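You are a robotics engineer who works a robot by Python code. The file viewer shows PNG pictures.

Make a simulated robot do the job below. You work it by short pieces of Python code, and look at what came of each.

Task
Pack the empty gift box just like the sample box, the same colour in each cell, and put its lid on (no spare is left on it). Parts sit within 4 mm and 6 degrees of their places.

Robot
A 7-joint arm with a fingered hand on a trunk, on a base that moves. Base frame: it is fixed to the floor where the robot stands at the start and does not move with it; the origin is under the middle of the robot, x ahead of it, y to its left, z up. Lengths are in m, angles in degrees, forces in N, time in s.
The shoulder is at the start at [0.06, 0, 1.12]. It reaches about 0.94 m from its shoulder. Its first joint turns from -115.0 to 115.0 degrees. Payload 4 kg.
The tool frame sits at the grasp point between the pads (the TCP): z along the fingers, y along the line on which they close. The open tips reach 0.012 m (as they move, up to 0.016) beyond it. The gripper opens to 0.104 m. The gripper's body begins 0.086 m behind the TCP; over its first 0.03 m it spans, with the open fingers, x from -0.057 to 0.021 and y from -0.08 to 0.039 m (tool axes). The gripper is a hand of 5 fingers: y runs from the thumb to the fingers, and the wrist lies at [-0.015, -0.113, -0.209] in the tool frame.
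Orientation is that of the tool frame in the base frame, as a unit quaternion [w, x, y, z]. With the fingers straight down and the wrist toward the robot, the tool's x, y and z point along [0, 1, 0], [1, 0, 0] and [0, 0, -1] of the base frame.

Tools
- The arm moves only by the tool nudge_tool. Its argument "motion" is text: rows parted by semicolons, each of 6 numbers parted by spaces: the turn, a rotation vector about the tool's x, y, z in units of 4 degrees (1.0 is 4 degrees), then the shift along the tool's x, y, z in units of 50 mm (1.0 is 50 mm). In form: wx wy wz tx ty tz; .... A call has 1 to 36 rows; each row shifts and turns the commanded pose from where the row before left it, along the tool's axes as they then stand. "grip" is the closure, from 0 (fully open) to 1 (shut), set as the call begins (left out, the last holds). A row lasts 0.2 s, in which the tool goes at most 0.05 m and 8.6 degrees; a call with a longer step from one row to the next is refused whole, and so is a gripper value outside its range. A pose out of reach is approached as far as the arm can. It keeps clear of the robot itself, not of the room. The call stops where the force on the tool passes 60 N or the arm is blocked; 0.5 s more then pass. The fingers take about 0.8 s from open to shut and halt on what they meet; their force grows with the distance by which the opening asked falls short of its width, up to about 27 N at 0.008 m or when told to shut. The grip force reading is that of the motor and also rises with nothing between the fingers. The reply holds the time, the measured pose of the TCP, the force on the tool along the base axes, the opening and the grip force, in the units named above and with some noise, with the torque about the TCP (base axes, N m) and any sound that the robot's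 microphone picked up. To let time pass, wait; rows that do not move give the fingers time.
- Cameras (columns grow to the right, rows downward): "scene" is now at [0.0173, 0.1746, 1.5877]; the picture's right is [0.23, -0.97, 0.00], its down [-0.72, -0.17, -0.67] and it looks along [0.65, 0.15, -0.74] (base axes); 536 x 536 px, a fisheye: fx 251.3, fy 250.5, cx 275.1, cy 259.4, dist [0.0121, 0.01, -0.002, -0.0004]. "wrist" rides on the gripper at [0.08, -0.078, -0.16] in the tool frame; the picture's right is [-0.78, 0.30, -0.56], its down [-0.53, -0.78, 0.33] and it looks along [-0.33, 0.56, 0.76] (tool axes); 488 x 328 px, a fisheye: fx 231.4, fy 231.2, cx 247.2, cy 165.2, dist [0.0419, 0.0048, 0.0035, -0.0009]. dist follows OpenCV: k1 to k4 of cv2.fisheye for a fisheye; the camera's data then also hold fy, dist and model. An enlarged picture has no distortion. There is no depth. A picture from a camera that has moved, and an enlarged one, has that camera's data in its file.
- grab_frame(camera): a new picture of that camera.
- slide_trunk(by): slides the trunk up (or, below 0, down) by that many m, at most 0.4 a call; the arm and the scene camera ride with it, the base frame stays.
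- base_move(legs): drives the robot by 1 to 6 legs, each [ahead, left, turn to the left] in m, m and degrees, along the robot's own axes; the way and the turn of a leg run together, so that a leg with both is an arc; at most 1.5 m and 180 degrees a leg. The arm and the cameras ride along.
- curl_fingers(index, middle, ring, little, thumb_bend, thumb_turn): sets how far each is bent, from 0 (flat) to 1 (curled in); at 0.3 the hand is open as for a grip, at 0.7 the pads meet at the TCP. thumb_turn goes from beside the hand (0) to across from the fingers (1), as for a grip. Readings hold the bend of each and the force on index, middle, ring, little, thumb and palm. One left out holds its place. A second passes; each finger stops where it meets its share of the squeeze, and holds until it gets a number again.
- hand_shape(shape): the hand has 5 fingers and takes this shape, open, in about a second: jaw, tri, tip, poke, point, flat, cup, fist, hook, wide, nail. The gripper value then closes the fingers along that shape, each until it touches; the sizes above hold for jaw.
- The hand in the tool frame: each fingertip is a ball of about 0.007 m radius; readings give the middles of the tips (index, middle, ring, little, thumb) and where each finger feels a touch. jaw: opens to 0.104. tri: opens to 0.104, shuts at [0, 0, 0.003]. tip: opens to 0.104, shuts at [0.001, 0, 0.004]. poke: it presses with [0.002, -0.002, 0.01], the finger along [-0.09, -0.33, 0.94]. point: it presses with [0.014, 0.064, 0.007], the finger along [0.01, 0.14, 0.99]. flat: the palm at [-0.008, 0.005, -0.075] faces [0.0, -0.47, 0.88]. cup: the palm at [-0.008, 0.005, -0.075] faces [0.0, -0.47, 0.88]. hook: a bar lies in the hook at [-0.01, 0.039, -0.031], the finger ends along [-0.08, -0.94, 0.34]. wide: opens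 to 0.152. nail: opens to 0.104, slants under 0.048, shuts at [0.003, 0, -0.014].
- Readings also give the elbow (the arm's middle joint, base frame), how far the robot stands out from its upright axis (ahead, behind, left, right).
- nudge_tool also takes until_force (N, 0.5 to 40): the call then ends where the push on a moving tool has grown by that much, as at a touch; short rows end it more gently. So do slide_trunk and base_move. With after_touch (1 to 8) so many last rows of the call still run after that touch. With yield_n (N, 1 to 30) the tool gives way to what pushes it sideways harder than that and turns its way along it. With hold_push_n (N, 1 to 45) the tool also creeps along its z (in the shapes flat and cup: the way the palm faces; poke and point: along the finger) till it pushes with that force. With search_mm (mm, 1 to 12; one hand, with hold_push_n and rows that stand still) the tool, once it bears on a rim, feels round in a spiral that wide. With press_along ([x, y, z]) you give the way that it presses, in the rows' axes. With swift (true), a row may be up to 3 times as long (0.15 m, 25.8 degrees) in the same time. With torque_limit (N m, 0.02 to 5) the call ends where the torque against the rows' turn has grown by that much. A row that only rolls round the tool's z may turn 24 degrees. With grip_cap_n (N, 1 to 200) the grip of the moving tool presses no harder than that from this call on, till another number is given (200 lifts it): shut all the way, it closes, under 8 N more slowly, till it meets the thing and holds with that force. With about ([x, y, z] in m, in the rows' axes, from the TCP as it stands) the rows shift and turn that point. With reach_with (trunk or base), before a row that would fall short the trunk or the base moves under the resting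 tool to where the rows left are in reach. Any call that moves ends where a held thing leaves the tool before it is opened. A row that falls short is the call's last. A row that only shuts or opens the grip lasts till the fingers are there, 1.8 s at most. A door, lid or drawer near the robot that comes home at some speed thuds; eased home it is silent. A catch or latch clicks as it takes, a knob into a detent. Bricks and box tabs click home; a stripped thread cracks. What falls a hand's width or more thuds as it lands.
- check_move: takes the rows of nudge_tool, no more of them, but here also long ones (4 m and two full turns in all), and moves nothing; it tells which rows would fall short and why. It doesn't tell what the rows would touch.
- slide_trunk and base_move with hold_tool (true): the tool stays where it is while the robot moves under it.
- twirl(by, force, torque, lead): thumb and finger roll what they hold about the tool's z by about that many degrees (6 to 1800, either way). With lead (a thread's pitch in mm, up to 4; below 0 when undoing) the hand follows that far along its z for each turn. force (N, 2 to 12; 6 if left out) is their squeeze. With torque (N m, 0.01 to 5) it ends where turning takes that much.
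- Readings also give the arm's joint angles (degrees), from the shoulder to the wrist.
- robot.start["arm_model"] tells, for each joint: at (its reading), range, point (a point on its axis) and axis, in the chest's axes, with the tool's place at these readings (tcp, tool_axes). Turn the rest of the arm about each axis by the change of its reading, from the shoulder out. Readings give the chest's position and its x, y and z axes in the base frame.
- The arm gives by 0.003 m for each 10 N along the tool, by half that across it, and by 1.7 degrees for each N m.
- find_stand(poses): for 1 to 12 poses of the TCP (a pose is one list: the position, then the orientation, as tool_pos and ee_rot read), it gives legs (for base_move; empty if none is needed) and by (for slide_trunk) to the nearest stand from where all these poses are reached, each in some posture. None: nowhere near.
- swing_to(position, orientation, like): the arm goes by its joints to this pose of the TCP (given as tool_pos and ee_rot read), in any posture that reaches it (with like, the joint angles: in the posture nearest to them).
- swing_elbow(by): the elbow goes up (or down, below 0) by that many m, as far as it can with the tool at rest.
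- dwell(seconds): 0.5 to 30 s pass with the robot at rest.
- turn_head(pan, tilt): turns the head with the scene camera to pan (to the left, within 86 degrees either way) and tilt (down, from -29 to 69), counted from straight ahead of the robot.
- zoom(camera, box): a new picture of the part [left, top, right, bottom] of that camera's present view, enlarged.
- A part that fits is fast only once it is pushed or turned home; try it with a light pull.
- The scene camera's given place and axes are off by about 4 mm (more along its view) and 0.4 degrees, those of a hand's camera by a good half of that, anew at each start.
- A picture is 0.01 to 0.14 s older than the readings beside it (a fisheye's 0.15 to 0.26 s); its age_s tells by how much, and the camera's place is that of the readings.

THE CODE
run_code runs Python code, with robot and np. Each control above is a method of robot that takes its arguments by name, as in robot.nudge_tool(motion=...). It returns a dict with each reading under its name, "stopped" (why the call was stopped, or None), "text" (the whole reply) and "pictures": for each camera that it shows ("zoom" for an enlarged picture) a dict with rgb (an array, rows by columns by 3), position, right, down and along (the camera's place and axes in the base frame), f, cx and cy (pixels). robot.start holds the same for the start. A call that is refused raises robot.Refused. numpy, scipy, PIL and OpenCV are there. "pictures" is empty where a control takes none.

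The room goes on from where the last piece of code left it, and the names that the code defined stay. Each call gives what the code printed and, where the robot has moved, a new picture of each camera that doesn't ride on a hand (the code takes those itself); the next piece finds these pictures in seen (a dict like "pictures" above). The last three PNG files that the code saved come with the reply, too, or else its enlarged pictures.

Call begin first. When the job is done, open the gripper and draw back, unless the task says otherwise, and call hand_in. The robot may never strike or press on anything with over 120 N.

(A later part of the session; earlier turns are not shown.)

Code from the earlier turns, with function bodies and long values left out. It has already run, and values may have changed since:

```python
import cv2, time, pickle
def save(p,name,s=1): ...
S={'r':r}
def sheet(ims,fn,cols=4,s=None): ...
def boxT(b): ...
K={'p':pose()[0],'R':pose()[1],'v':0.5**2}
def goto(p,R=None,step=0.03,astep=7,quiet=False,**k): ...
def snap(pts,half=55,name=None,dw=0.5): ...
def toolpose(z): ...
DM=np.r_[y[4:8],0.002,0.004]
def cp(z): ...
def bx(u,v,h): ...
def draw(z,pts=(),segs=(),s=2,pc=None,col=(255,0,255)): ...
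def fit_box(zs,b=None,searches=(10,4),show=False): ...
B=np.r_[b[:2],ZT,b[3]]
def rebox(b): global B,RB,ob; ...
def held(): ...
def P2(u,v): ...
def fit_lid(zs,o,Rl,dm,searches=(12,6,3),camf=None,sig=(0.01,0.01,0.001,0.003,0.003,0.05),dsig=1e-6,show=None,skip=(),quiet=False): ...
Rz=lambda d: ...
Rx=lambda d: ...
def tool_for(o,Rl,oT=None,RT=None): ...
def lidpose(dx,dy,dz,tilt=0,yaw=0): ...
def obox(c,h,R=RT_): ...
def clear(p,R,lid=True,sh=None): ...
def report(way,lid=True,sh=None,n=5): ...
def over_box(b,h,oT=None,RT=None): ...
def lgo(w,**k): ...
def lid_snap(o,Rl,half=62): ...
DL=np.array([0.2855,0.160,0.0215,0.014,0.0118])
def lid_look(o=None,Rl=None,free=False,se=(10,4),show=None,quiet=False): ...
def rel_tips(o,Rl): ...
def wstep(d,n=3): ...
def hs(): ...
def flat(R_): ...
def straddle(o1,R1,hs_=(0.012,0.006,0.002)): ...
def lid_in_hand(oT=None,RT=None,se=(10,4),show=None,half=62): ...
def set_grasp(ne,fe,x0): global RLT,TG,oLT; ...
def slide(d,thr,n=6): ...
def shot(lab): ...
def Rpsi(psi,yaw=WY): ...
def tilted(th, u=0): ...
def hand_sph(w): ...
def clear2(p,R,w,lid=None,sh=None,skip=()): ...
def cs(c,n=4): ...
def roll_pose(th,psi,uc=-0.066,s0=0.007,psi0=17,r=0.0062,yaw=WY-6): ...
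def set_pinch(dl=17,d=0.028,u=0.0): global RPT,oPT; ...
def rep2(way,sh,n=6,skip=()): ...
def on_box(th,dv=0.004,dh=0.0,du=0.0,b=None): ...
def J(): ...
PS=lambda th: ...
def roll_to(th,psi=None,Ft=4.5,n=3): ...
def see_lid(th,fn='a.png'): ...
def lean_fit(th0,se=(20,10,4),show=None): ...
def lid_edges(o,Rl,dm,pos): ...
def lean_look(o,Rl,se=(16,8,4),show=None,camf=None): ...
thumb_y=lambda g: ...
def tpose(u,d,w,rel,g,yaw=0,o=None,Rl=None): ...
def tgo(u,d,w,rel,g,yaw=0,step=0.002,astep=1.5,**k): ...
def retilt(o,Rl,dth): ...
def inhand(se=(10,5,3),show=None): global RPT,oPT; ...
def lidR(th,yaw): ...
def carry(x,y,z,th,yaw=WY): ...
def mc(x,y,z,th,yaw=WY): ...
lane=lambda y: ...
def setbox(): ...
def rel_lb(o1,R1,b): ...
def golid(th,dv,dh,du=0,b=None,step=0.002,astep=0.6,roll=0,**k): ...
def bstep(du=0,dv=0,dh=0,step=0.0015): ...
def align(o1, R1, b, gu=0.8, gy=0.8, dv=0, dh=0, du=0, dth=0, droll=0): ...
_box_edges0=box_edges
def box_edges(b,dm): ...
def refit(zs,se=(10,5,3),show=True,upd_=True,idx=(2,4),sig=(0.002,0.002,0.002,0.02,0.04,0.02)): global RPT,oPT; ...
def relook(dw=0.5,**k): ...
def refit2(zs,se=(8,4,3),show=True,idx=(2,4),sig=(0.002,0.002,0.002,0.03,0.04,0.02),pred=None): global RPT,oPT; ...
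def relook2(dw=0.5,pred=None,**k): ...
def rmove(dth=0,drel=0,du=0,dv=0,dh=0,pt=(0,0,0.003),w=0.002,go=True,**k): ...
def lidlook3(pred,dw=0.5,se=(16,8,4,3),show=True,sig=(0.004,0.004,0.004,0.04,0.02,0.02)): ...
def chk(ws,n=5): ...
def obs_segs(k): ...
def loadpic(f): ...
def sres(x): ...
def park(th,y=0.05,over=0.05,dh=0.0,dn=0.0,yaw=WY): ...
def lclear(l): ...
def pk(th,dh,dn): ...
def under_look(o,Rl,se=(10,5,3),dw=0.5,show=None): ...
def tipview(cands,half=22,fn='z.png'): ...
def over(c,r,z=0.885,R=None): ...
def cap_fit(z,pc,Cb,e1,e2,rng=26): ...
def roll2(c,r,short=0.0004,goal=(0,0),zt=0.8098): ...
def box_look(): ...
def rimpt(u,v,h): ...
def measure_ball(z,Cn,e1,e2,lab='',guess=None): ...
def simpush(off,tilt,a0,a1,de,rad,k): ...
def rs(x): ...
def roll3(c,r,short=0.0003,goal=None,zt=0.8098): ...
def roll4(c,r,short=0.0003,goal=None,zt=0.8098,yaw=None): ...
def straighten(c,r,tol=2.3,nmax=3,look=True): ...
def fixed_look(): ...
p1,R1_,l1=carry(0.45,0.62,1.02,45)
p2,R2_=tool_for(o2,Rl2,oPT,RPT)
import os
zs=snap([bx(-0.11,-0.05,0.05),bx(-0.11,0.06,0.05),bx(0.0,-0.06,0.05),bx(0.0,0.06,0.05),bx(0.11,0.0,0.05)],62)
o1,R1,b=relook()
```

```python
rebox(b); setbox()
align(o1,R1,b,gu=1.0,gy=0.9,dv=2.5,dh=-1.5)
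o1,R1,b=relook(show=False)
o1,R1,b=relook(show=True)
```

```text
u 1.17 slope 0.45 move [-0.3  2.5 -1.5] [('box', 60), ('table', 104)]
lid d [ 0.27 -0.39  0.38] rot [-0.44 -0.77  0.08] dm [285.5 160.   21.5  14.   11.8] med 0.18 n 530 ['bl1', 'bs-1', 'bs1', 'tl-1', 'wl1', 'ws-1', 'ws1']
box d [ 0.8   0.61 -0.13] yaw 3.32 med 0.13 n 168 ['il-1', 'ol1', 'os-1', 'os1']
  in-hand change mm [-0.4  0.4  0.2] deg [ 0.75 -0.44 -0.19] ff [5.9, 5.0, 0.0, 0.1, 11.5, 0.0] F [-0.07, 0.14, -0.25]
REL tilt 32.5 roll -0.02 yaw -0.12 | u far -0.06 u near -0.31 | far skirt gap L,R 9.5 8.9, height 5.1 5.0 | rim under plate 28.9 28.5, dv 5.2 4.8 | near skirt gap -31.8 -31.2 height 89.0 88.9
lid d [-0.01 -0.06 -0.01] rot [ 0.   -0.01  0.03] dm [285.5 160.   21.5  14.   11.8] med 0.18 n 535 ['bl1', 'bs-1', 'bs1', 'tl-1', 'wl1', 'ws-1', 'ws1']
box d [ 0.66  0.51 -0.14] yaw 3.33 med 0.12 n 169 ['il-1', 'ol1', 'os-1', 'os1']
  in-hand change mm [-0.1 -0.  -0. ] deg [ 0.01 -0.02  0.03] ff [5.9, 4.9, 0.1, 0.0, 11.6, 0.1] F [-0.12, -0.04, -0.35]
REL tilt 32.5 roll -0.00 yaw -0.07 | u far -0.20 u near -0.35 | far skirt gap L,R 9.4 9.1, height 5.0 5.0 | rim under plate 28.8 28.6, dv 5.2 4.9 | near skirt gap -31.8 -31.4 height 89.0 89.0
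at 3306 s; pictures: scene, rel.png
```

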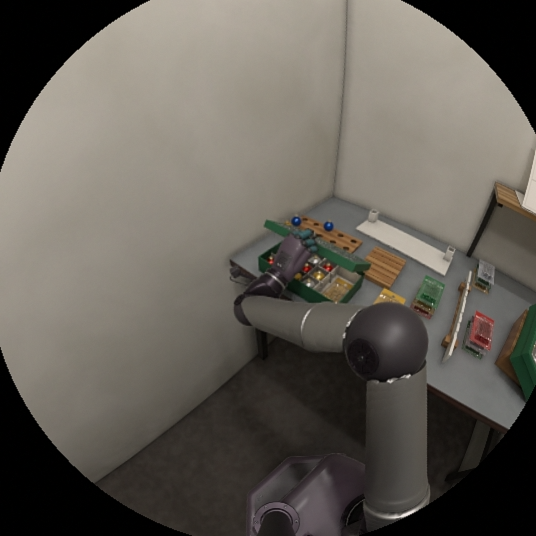

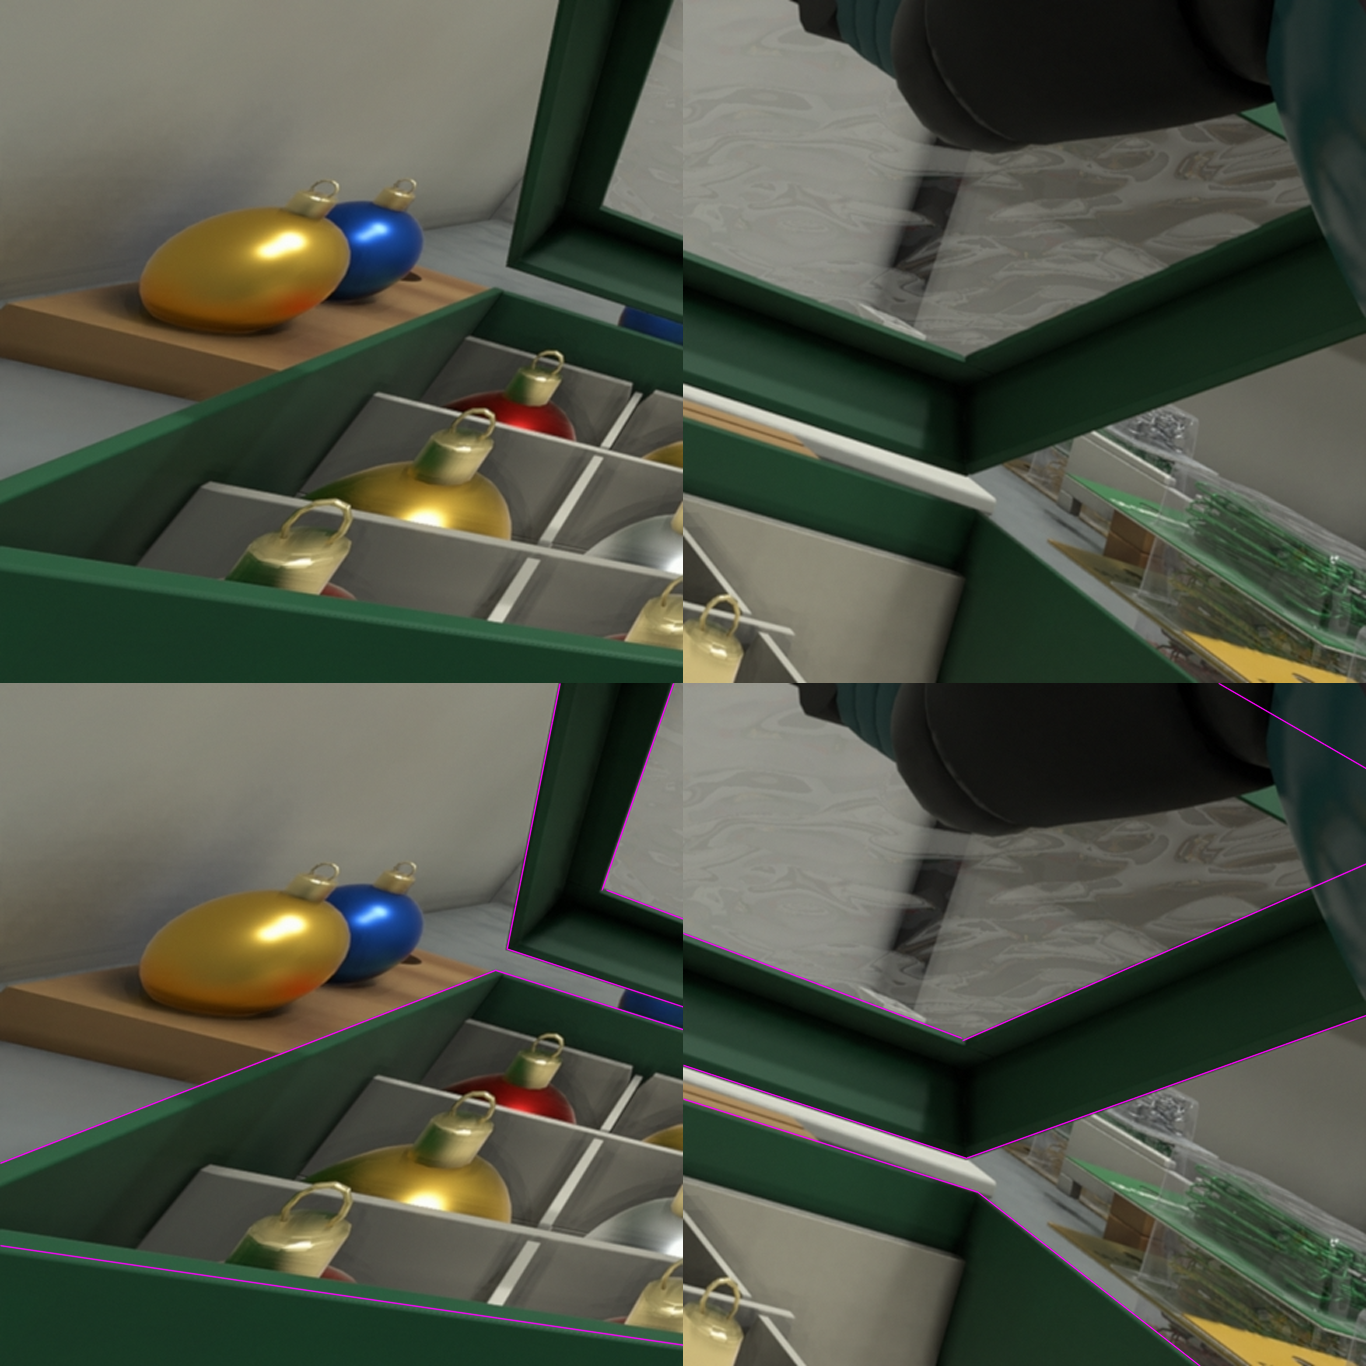

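```python
bstep(0.2,-4.0,-4.5,step=0.001)
o1,R1,b=relook(show=False)
o1,R1,b=relook(show=True)
```

```text
lid d [0.04 0.12 0.02] rot [ 0.01 -0.02 -0.04] dm [285.5 160.   21.5  14.   11.8] med 0.21 n 532 ['bl1', 'bs-1', 'bs1', 'tl-1', 'wl1', 'ws-1', 'ws1']
box d [ 0.38  0.28 -0.6 ] yaw 3.34 med 0.13 n 182 ['il-1', 'ol1', 'os-1', 'os1']
  in-hand change mm [0.1 0.  0. ] deg [ 0.02  0.03 -0.03] ff [5.9, 4.9, 0.0, 0.0, 11.7, 0.0] F [-0.24, 0.22, -0.54]
REL tilt 32.5 roll -0.00 yaw -0.13 | u far 0.50 u near 0.21 | far skirt gap L,R 5.1 4.5, height 0.9 0.9 | rim under plate 23.0 22.6, dv 3.8 3.3 | near skirt gap -27.4 -26.8 height 84.8 84.8
lid d [-0.02 -0.05 -0.02] rot [ 0.01 -0.02  0.05] dm [285.5 160.   21.5  14.   11.8] med 0.2 n 540 ['bl1', 'bs-1', 'bs1', 'tl-1', 'wl1', 'ws-1', 'ws1']
box d [ 0.36  0.27 -0.57] yaw 3.33 med 0.13 n 183 ['il-1', 'ol1', 'os-1', 'os1']
  in-hand change mm [-0.1 -0.  -0. ] deg [ 0.02 -0.02  0.04] ff [5.9, 4.9, 0.0, 0.0, 11.6, 0.1] F [-0.24, 0.43, -0.08]
REL tilt 32.5 roll -0.01 yaw -0.08 | u far 0.48 u near 0.31 | far skirt gap L,R 5.1 4.6, height 1.0 0.9 | rim under plate 23.1 22.8, dv 3.7 3.4 | near skirt gap -27.3 -26.9 height 84.8 84.8
at 3309 s; pictures: scene, rel.png
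```

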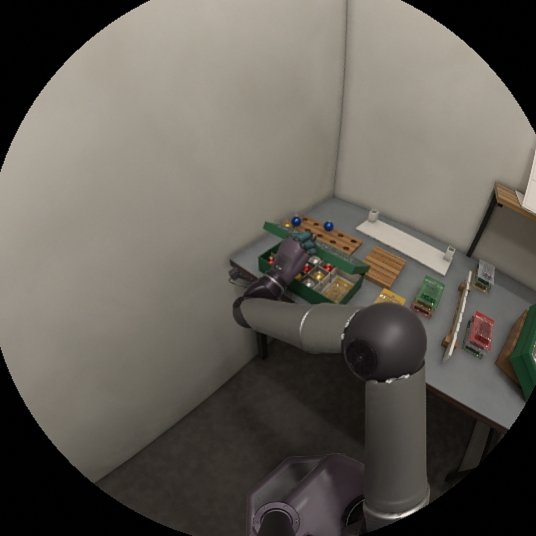

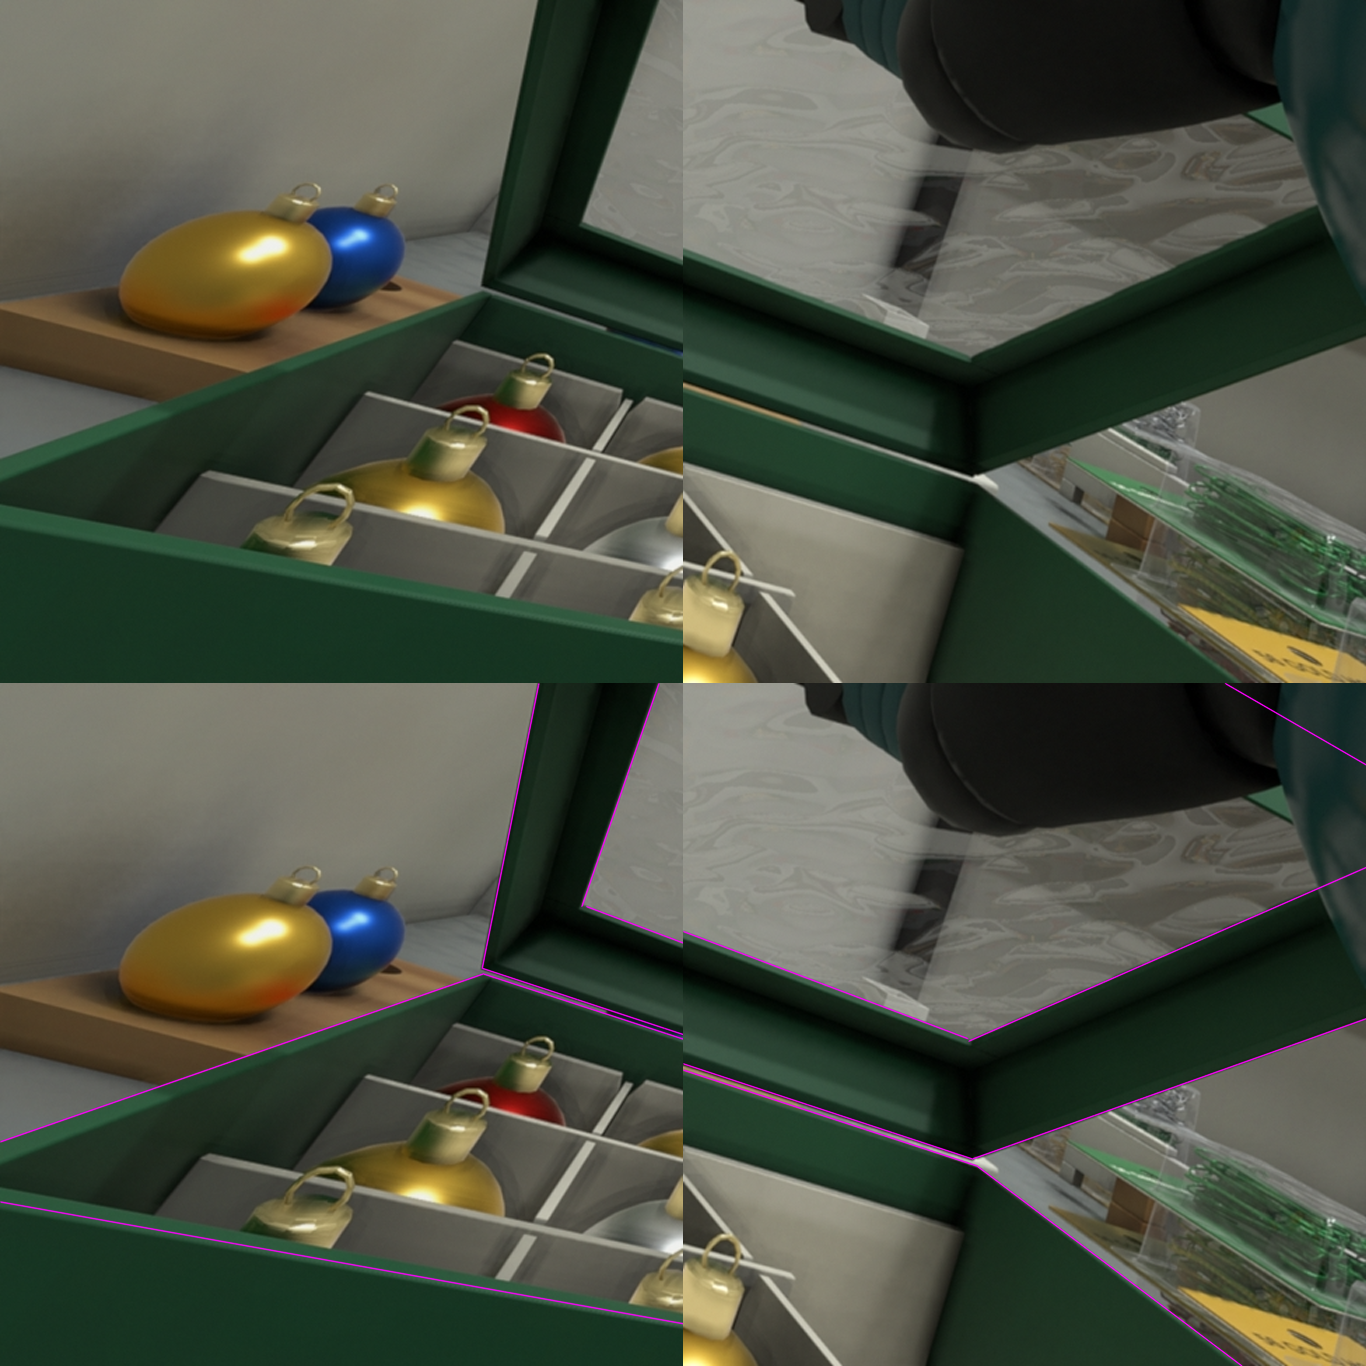

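```python
rebox(b); setbox(); B[2]=b[2]; ob,RB=boxT(B)
bstep(-0.5,0,-3.0,step=0.0008)
S['lskip']=('bl1',); S['bskip']=('ol1',)
o1,R1,b=relook(show=False)
o1,R1=relook2()
```

```text
lid d [-0.07  0.86 -0.27] rot [ 0.64 -0.07  0.02] dm [285.5 160.   21.5  14.   11.8] med 0.18 n 468 ['bs-1', 'bs1', 'tl-1', 'wl1', 'ws-1', 'ws1']
box d [-0.09  1.42  0.64] yaw 3.56 med 0.12 n 108 ['os-1', 'os1']
  in-hand change mm [ 0.8 -0.3  0. ] deg [0.11 0.53 0.36] ff [5.4, 5.1, 0.0, 0.1, 11.2, 0.1] F [-0.42, -0.01, -0.55]
REL tilt 32.4 roll -0.72 yaw -0.29 | u far -1.01 u near -0.64 | far skirt gap L,R 7.0 5.5, height 0.5 -3.0 | rim under plate 23.6 19.9, dv 5.6 6.3 | near skirt gap -29.1 -27.6 height 84.0 80.5
lid d [-0.16 -0.15 -0.01] rot [-0.03 -0.06  0.09] dm [285.5 160.   21.5  14.   11.8] med 0.16 n 387 ['bs-1', 'bs1', 'tl-1', 'wl1', 'ws-1', 'ws1']
  in-hand change mm [-0.1 -0.  -0.2] deg [ 0.06 -0.07  0.06] ff [5.5, 5.3, 0.0, 0.0, 11.4, 0.0] F [-0.17, -0.28, -0.58] T [0.04, 0.03, 0.01] thumb touch [-0.0001, -0.0029, 0.0048]
REL tilt 32.3 roll -0.66 yaw 0.06 | u far -2.78 u near -1.69 | far skirt gap L,R 6.0 6.3, height 1.1 -2.2 | rim under plate 23.6 21.0, dv 4.5 6.5 | near skirt gap -28.0 -28.3 height 84.5 81.2
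  rel pitch 110.3 thumb u,d,w [-1.4 28.5 14.6] thumb from near rim [-3.2 58.3 81.1]
at 3311 s; pictures: scene, rel.png
```

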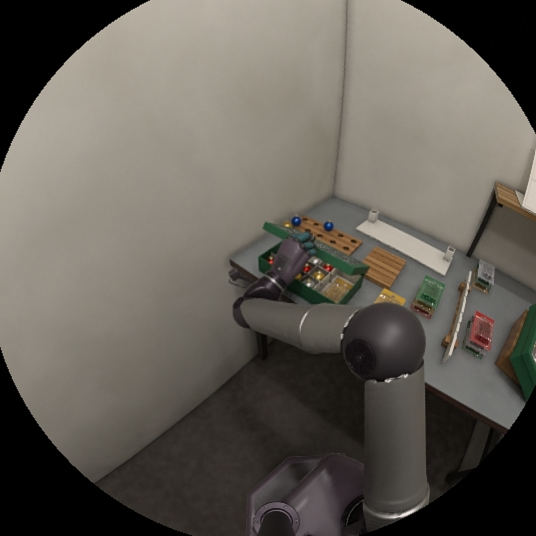

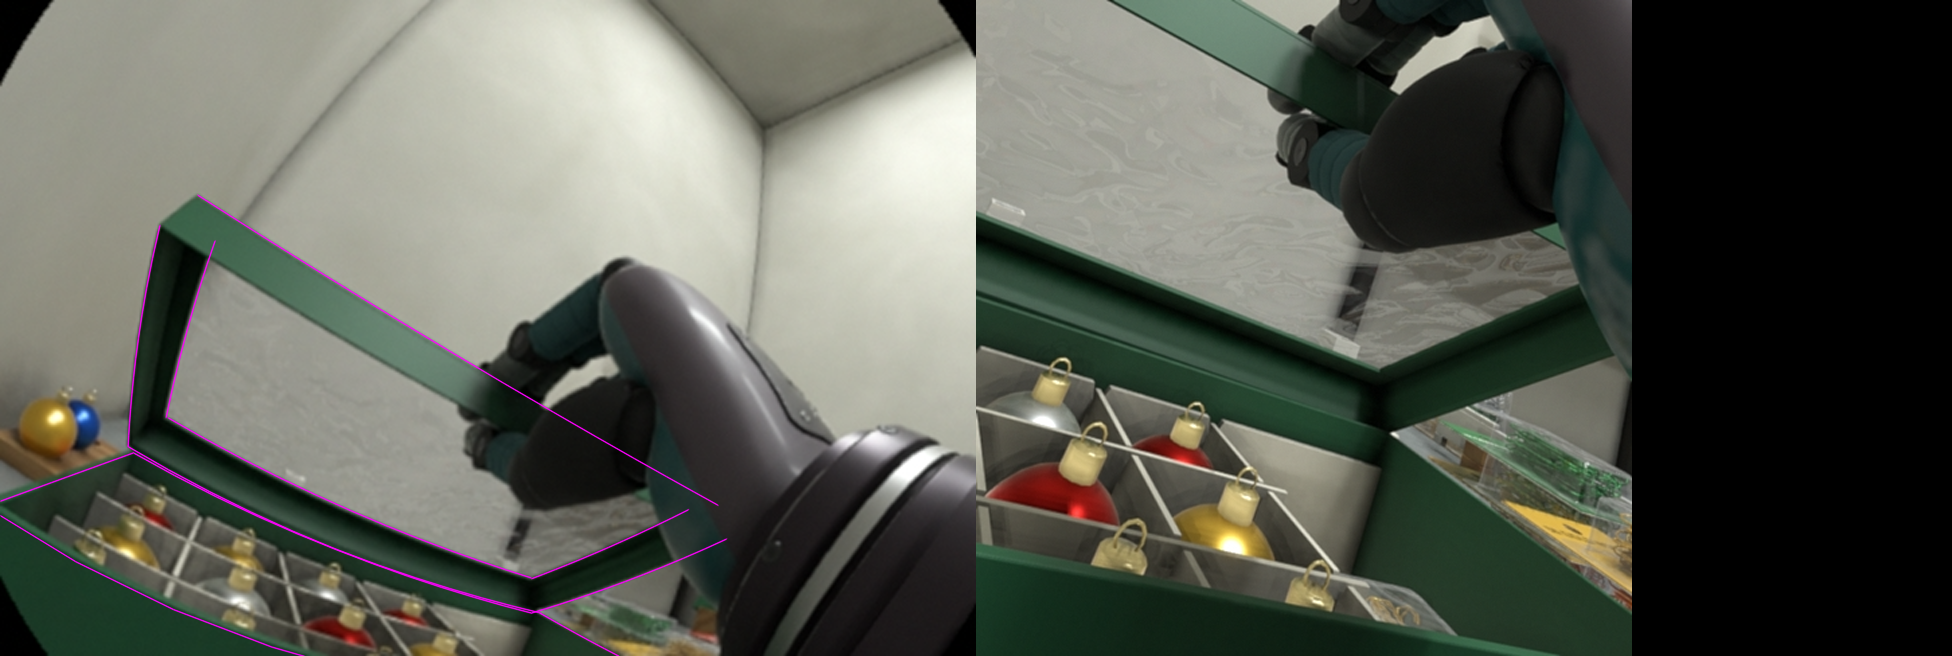

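```python
def corners(o1,R1,b,half=27,fn='cor.png',h=0.06,v=0.07):
    zs=snap([bx(-0.14,v,h),bx(0.14,v,h)],half,dw=0.5)
    ims=[cv2.resize(np.clip((z['rgb']/255.)**0.65*300,0,255).astype(np.uint8),(680,680),interpolation=cv2.INTER_CUBIC) for z in zs]
    for z in zs:
        ims.append(cv2.resize(draw(z,[],[(e[0],e[1]) for e in lid_edges(o1,R1,DL,cp(z)['position']).values()]+[(e[0],e[1]) for k,e in _box_edges0(b,DM).items() if k[0]=='o'],s=2),(680,680)))
    sheet(ims,fn,cols=2)
o1,R1,b=relook(show=False)
corners(o1,R1,b)
```

```text
lid d [0.12 0.1  0.02] rot [ 0.02  0.06 -0.08] dm [285.5 160.   21.5  14.   11.8] med 0.18 n 471 ['bs-1', 'bs1', 'tl-1', 'wl1', 'ws-1', 'ws1']
box d [-0.09  1.46  0.68] yaw 3.61 med 0.16 n 108 ['os-1', 'os1']
  in-hand change mm [0.1 0.  0.1] deg [-0.06  0.06 -0.05] ff [5.3, 5.2, 0.1, 0.1, 11.3, 0.1] F [0.14, 0.52, -0.22]
REL tilt 32.4 roll -0.71 yaw -0.32 | u far -0.88 u near -0.59 | far skirt gap L,R 7.0 5.4, height 0.6 -2.9 | rim under plate 23.7 19.9, dv 5.6 6.1 | near skirt gap -29.1 -27.5 height 84.1 80.6
at 3312 s; pictures: scene, cor.png
```

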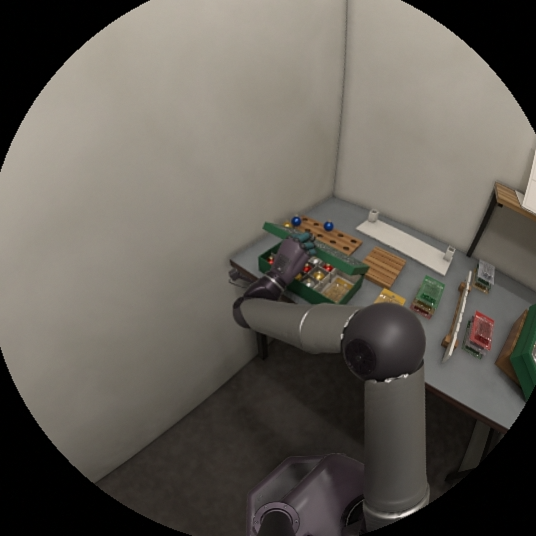

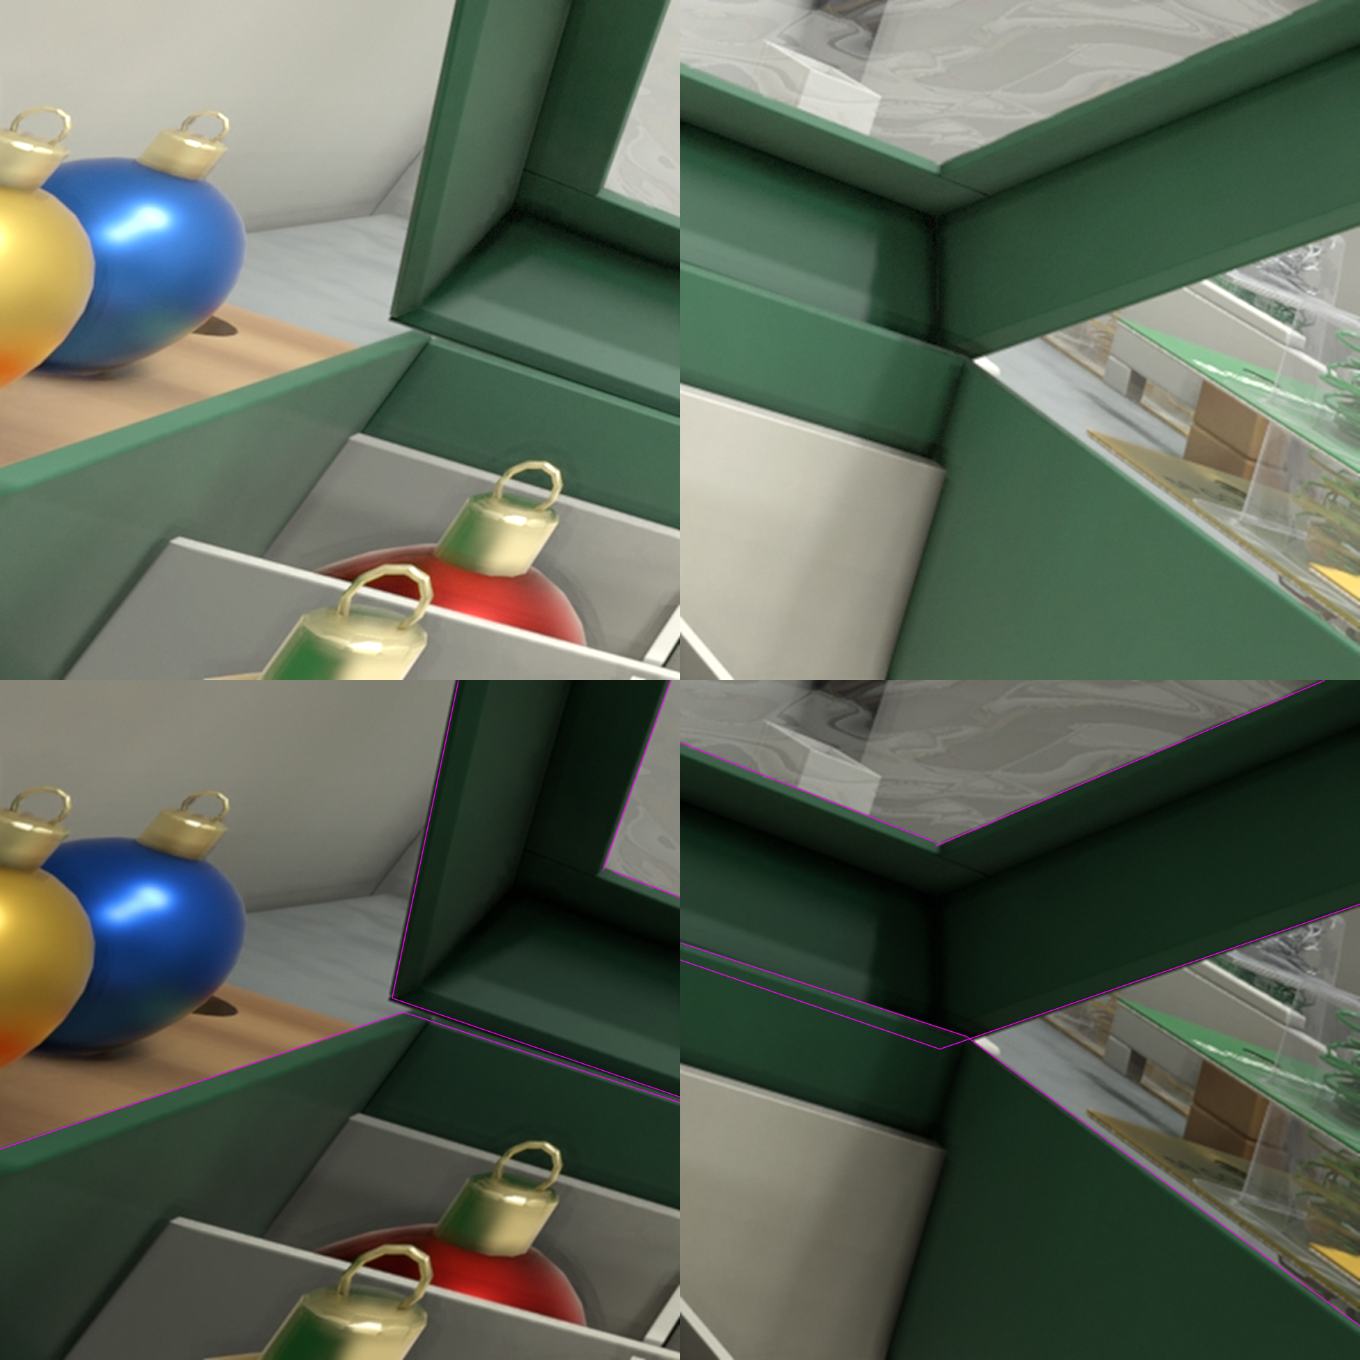

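```python
bstep(1.0,-0.5,0.0,step=0.0005)
o1,R1,b=relook(show=False)
corners(o1,R1,b)
```

```text
lid d [ 0.03  0.   -0.  ] rot [-0.01  0.01  0.  ] dm [285.5 160.   21.5  14.   11.8] med 0.17 n 467 ['bs-1', 'bs1', 'tl-1', 'wl1', 'ws-1', 'ws1']
box d [1.02 0.6  0.26] yaw 3.32 med 0.1 n 128 ['il-1', 'os-1', 'os1']
  in-hand change mm [0. 0. 0.] deg [-0.01 -0.   -0.  ] ff [5.3, 5.3, 0.1, 0.0, 11.3, 0.0] F [0.29, 0.1, 0.02]
REL tilt 32.5 roll -0.71 yaw -0.04 | u far -0.66 u near 0.30 | far skirt gap L,R 3.7 3.5, height -0.6 -4.2 | rim under plate 20.9 17.9, dv 3.4 5.2 | near skirt gap -25.9 -25.7 height 83.1 79.5
at 3314 s; pictures: scene, cor.png
```

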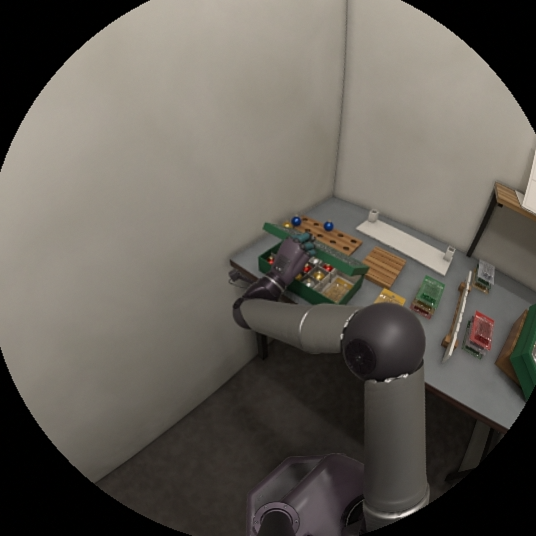

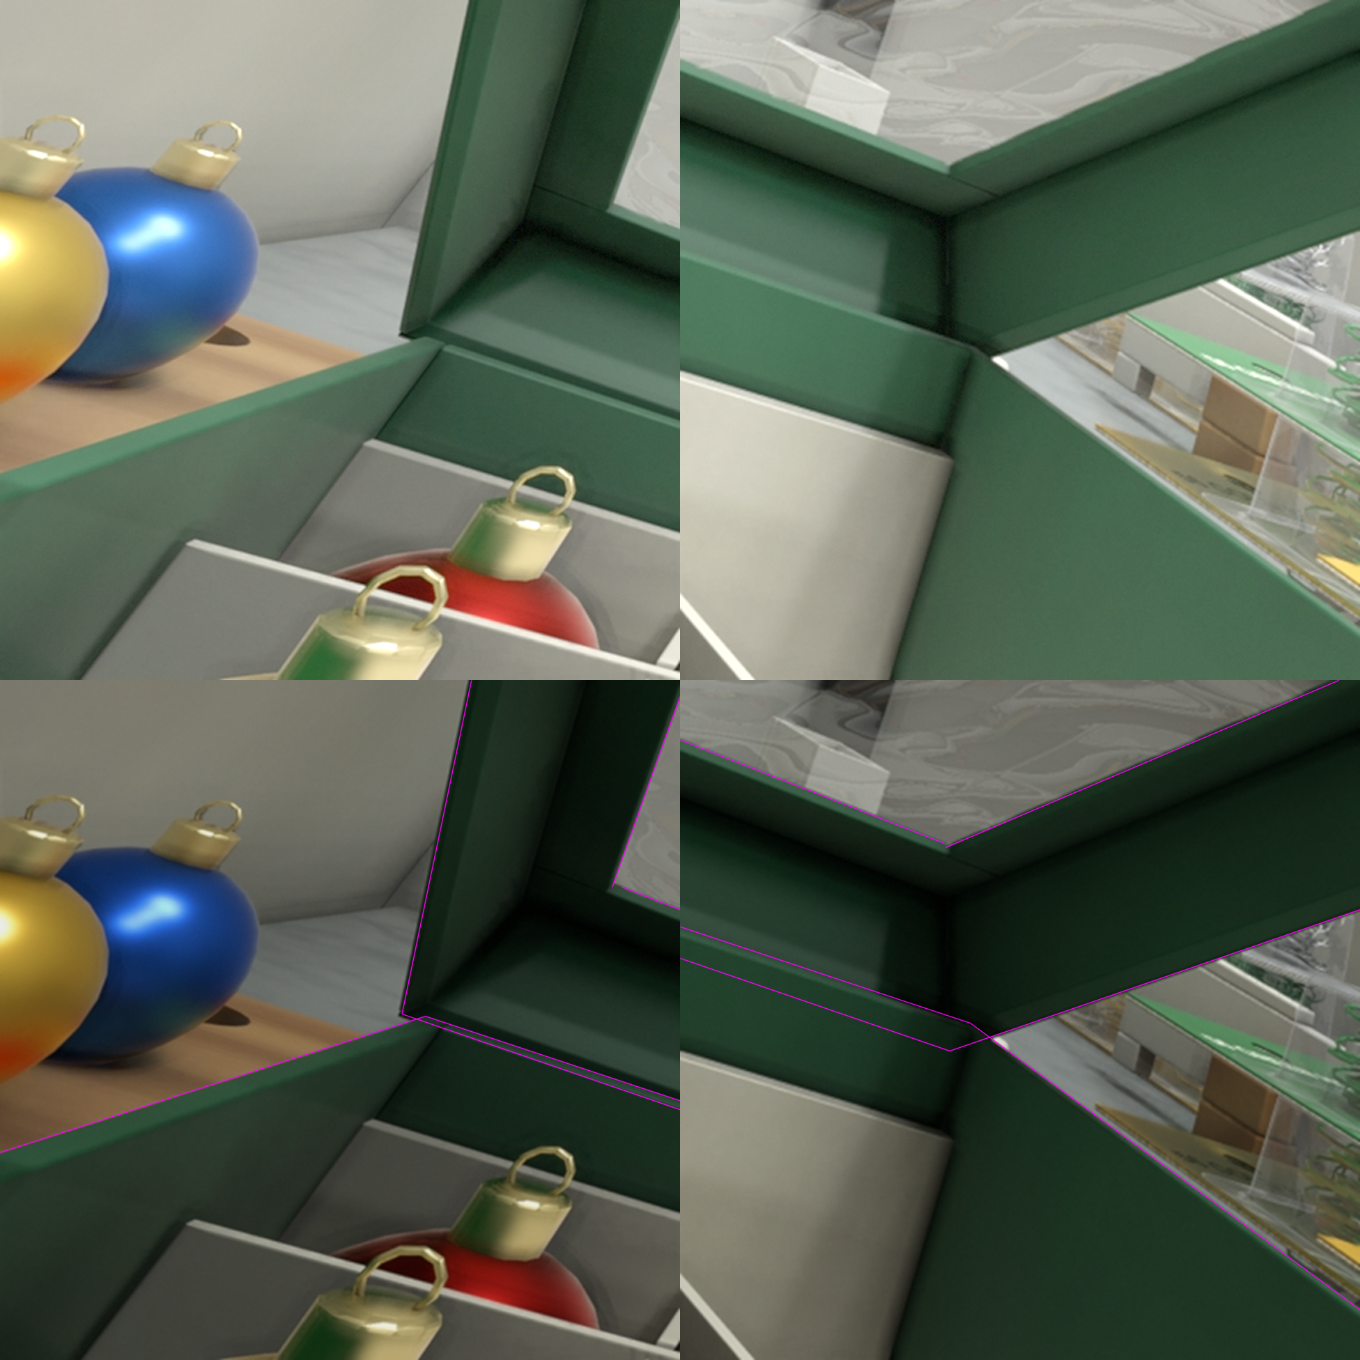

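```python
align(o1,R1,b,gu=0.0,gy=0.0,du=0.4,dv=0.3,dh=-3.5,droll=-0.35)
o1,R1,b=relook(show=False)
corners(o1,R1,b)
```

```text
u -0.55 slope -0.35 move [ 0.3  0.3 -3.5] [('box', 47), ('table', 95)]
lid d [-0.05 -0.02 -0.  ] rot [ 0.02 -0.03  0.02] dm [285.5 160.   21.5  14.   11.8] med 0.18 n 469 ['bs-1', 'bs1', 'tl-1', 'wl1', 'ws-1', 'ws1']
box d [-0.73 -1.25 -0.44] yaw 2.94 med 0.24 n 114 ['il-1', 'os-1', 'os1']
  in-hand change mm [-0.  -0.  -0.1] deg [0.03 0.   0.03] ff [5.5, 5.2, 0.0, 0.0, 11.2, 0.0] F [0.15, -0.06, -0.66]
REL tilt 32.7 roll -0.32 yaw 0.22 | u far -1.96 u near -0.98 | far skirt gap L,R 6.0 7.1, height -4.8 -6.4 | rim under plate 18.7 17.9, dv 7.7 9.4 | near skirt gap -28.6 -29.7 height 79.5 77.9
at 3315 s; pictures: scene, cor.png
```

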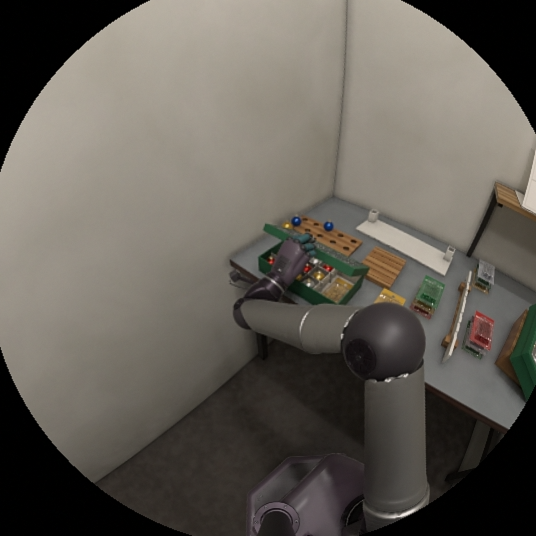

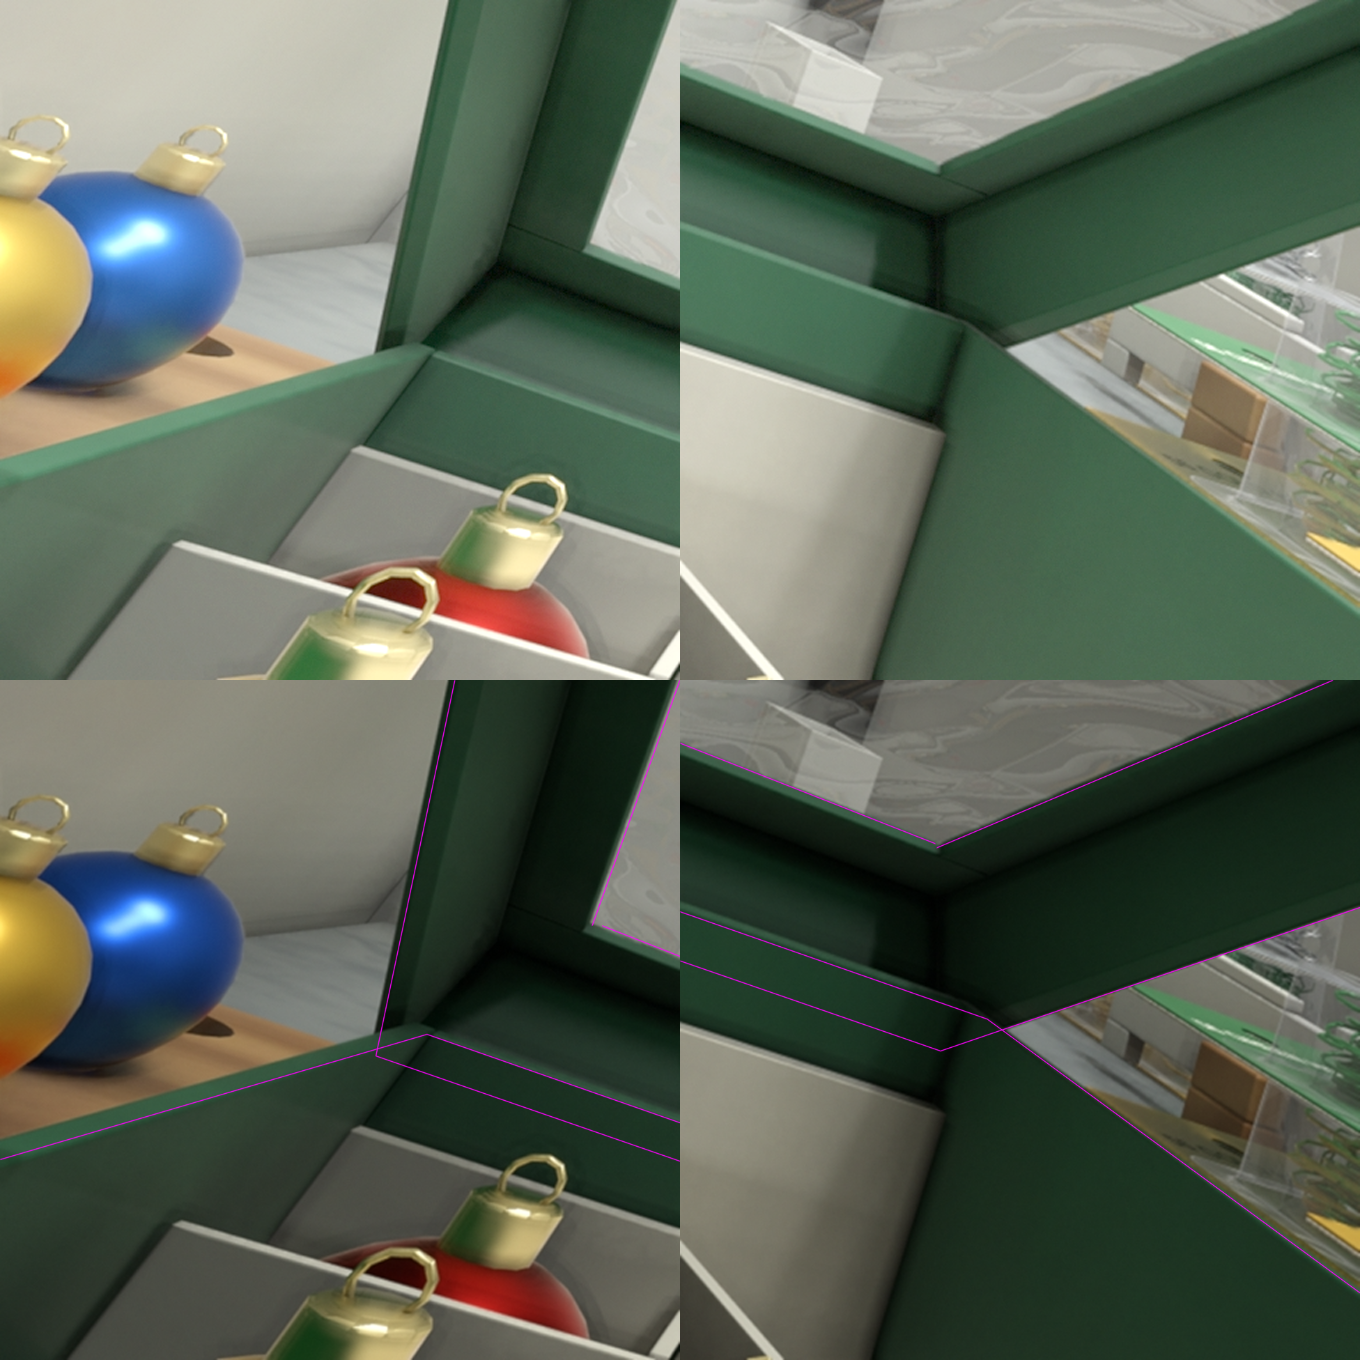

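```python
b0=B+np.array([0.001,0.0007,0.0002,0]); b0[3]=np.radians(3.33)
b=fit_box(S['lz'],b=b0,searches=(14,6,3),show=True); rel_lb(o1,R1,b)
```

```text
box d [-0.72 -1.25 -0.44] yaw 2.94 med 0.23 n 114 ['il-1', 'os-1', 'os1']
REL tilt 32.7 roll -0.32 yaw 0.22 | u far -1.96 u near -0.98 | far skirt gap L,R 6.0 7.1, height -4.8 -6.4 | rim under plate 18.7 17.9, dv 7.7 9.4 | near skirt gap -28.6 -29.7 height 79.5 77.9
at 3315 s; pictures: none, as the robot has not moved
```

View /workdir/runs/start0/box.png

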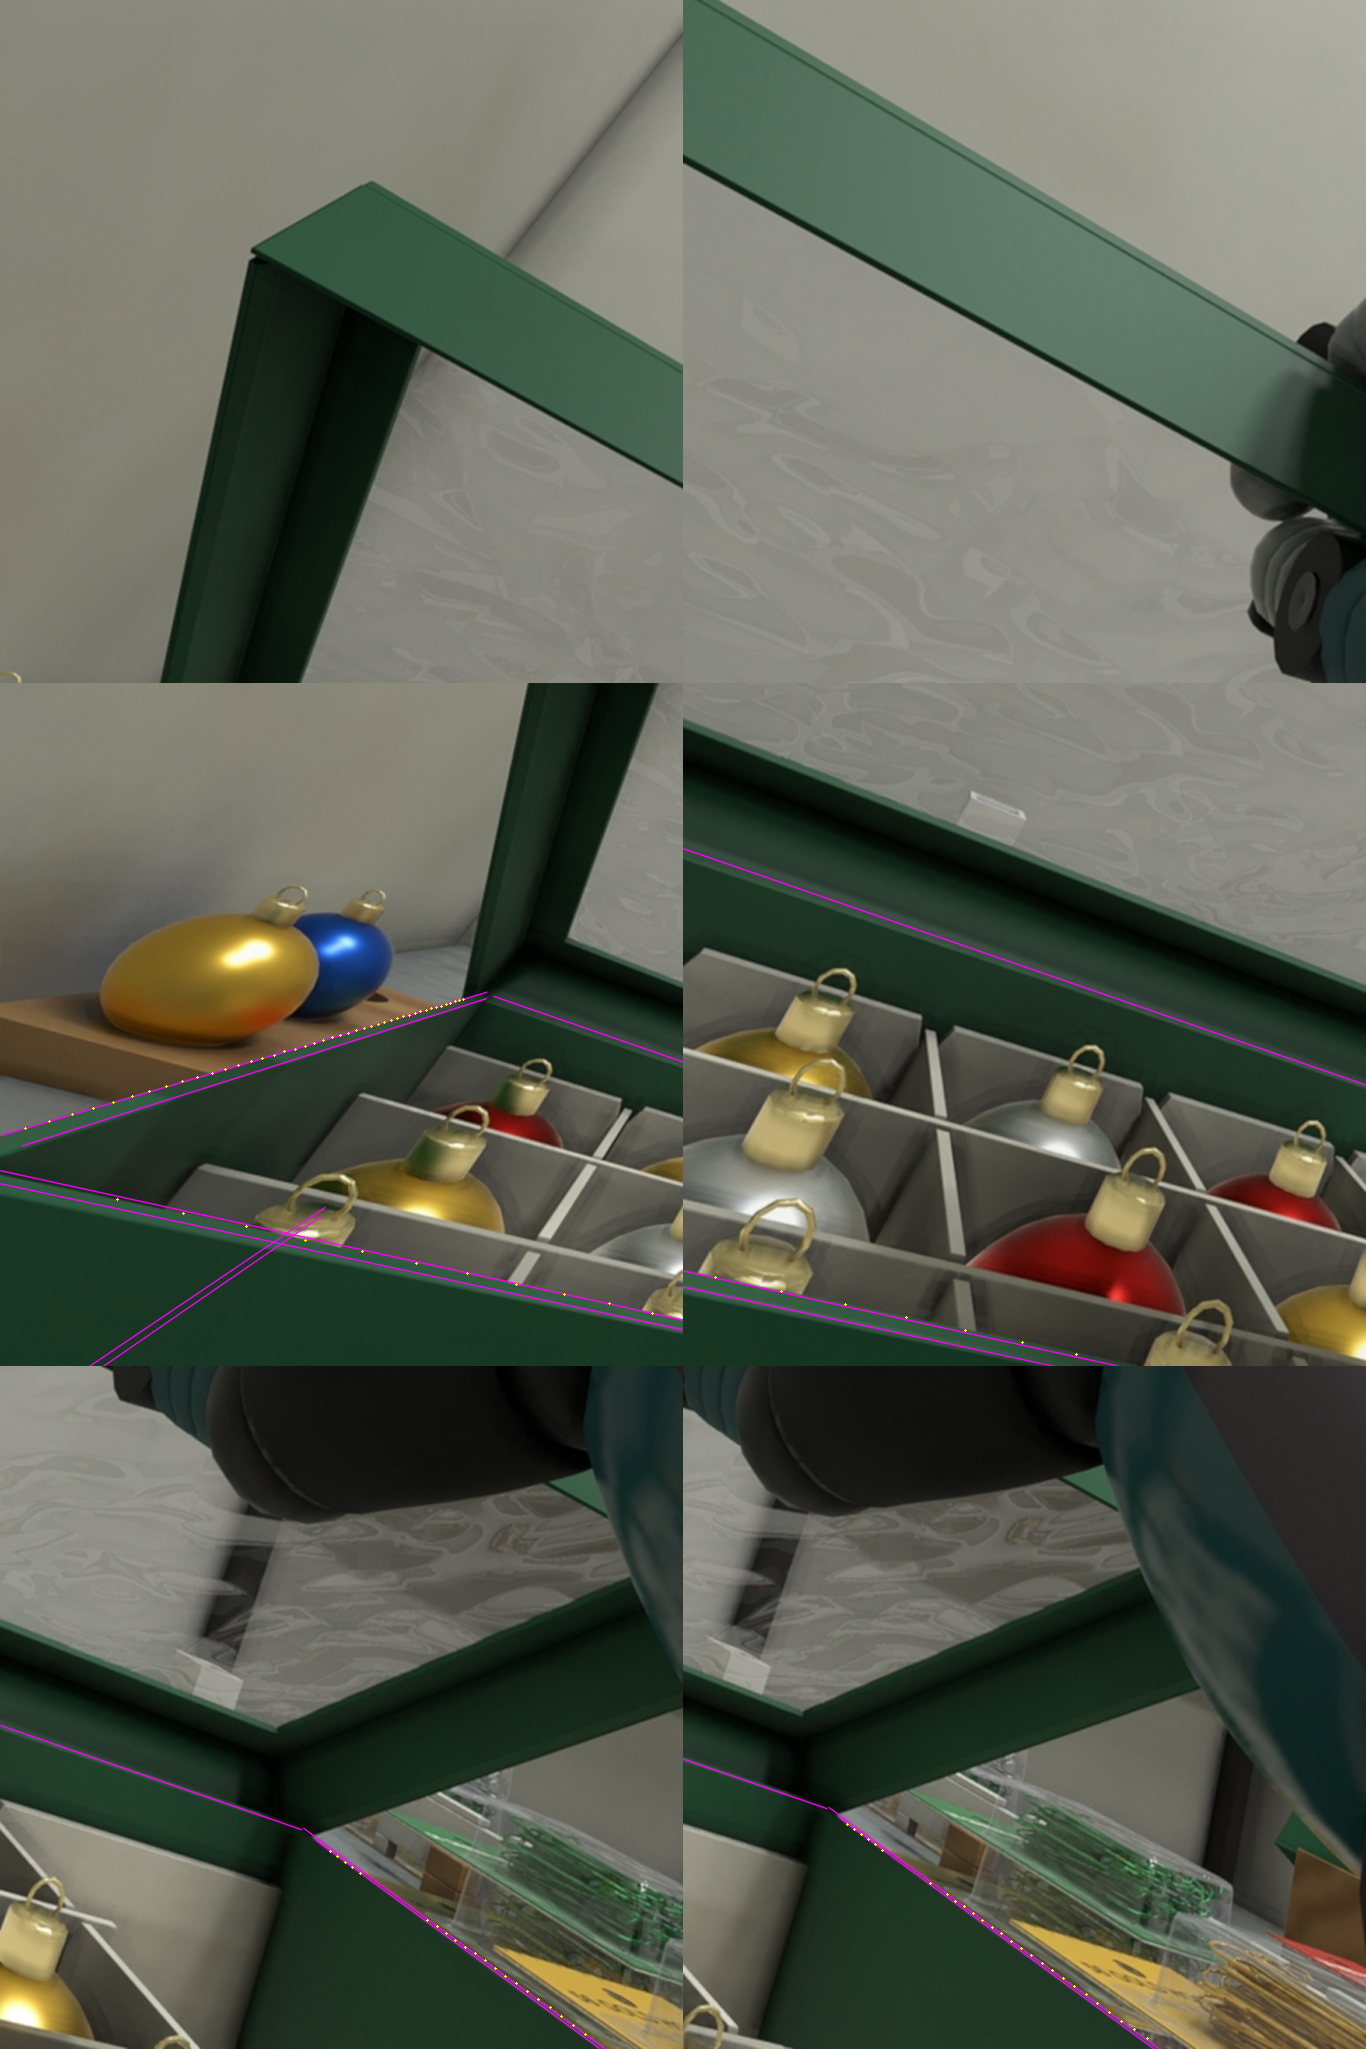

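```python
rel_lb(o1,R1,B)
rmove(dth=-2.5,dh=-6,du=0.2,w=0.005)
o1,R1=relook2(show=False)
corners(o1,R1,B)
```

```text
REL tilt 32.7 roll -0.32 yaw -0.17 | u far -0.17 u near -0.10 | far skirt gap L,R 6.2 5.3, height -5.3 -6.9 | rim under plate 18.4 16.6, dv 8.1 8.2 | near skirt gap -28.8 -27.9 height 79.1 77.5
move [  0.2  -3.6 -10.3] psi 80.1 [('box', 35), ('table', 84)]
lid d [-0.09 -0.05 -0.03] rot [ 0.   -0.02  0.05] dm [285.5 160.   21.5  14.   11.8] med 0.12 n 371 ['bs-1', 'bs1', 'tl-1', 'wl1', 'ws-1', 'ws1']
  in-hand change mm [-0.  -0.  -0.1] deg [ 0.02 -0.02  0.04] ff [5.4, 5.2, 0.1, 0.1, 11.3, 0.1] F [0.18, -0.09, -0.13] T [0.02, -0.02, -0.02] thumb touch [0.0001, -0.0029, 0.0042]
REL tilt 30.1 roll -0.23 yaw -0.04 | u far 0.06 u near 0.29 | far skirt gap L,R 4.6 4.4, height -9.4 -10.5 | rim under plate 13.7 12.6, dv 8.6 9.0 | near skirt gap -23.5 -23.3 height 69.0 67.8
  rel pitch 110.4 thumb u,d,w [-2.  28.  14.9] thumb from near rim [-1.7 53.4 68.3]
at 3319 s; pictures: scene, cor.png
```

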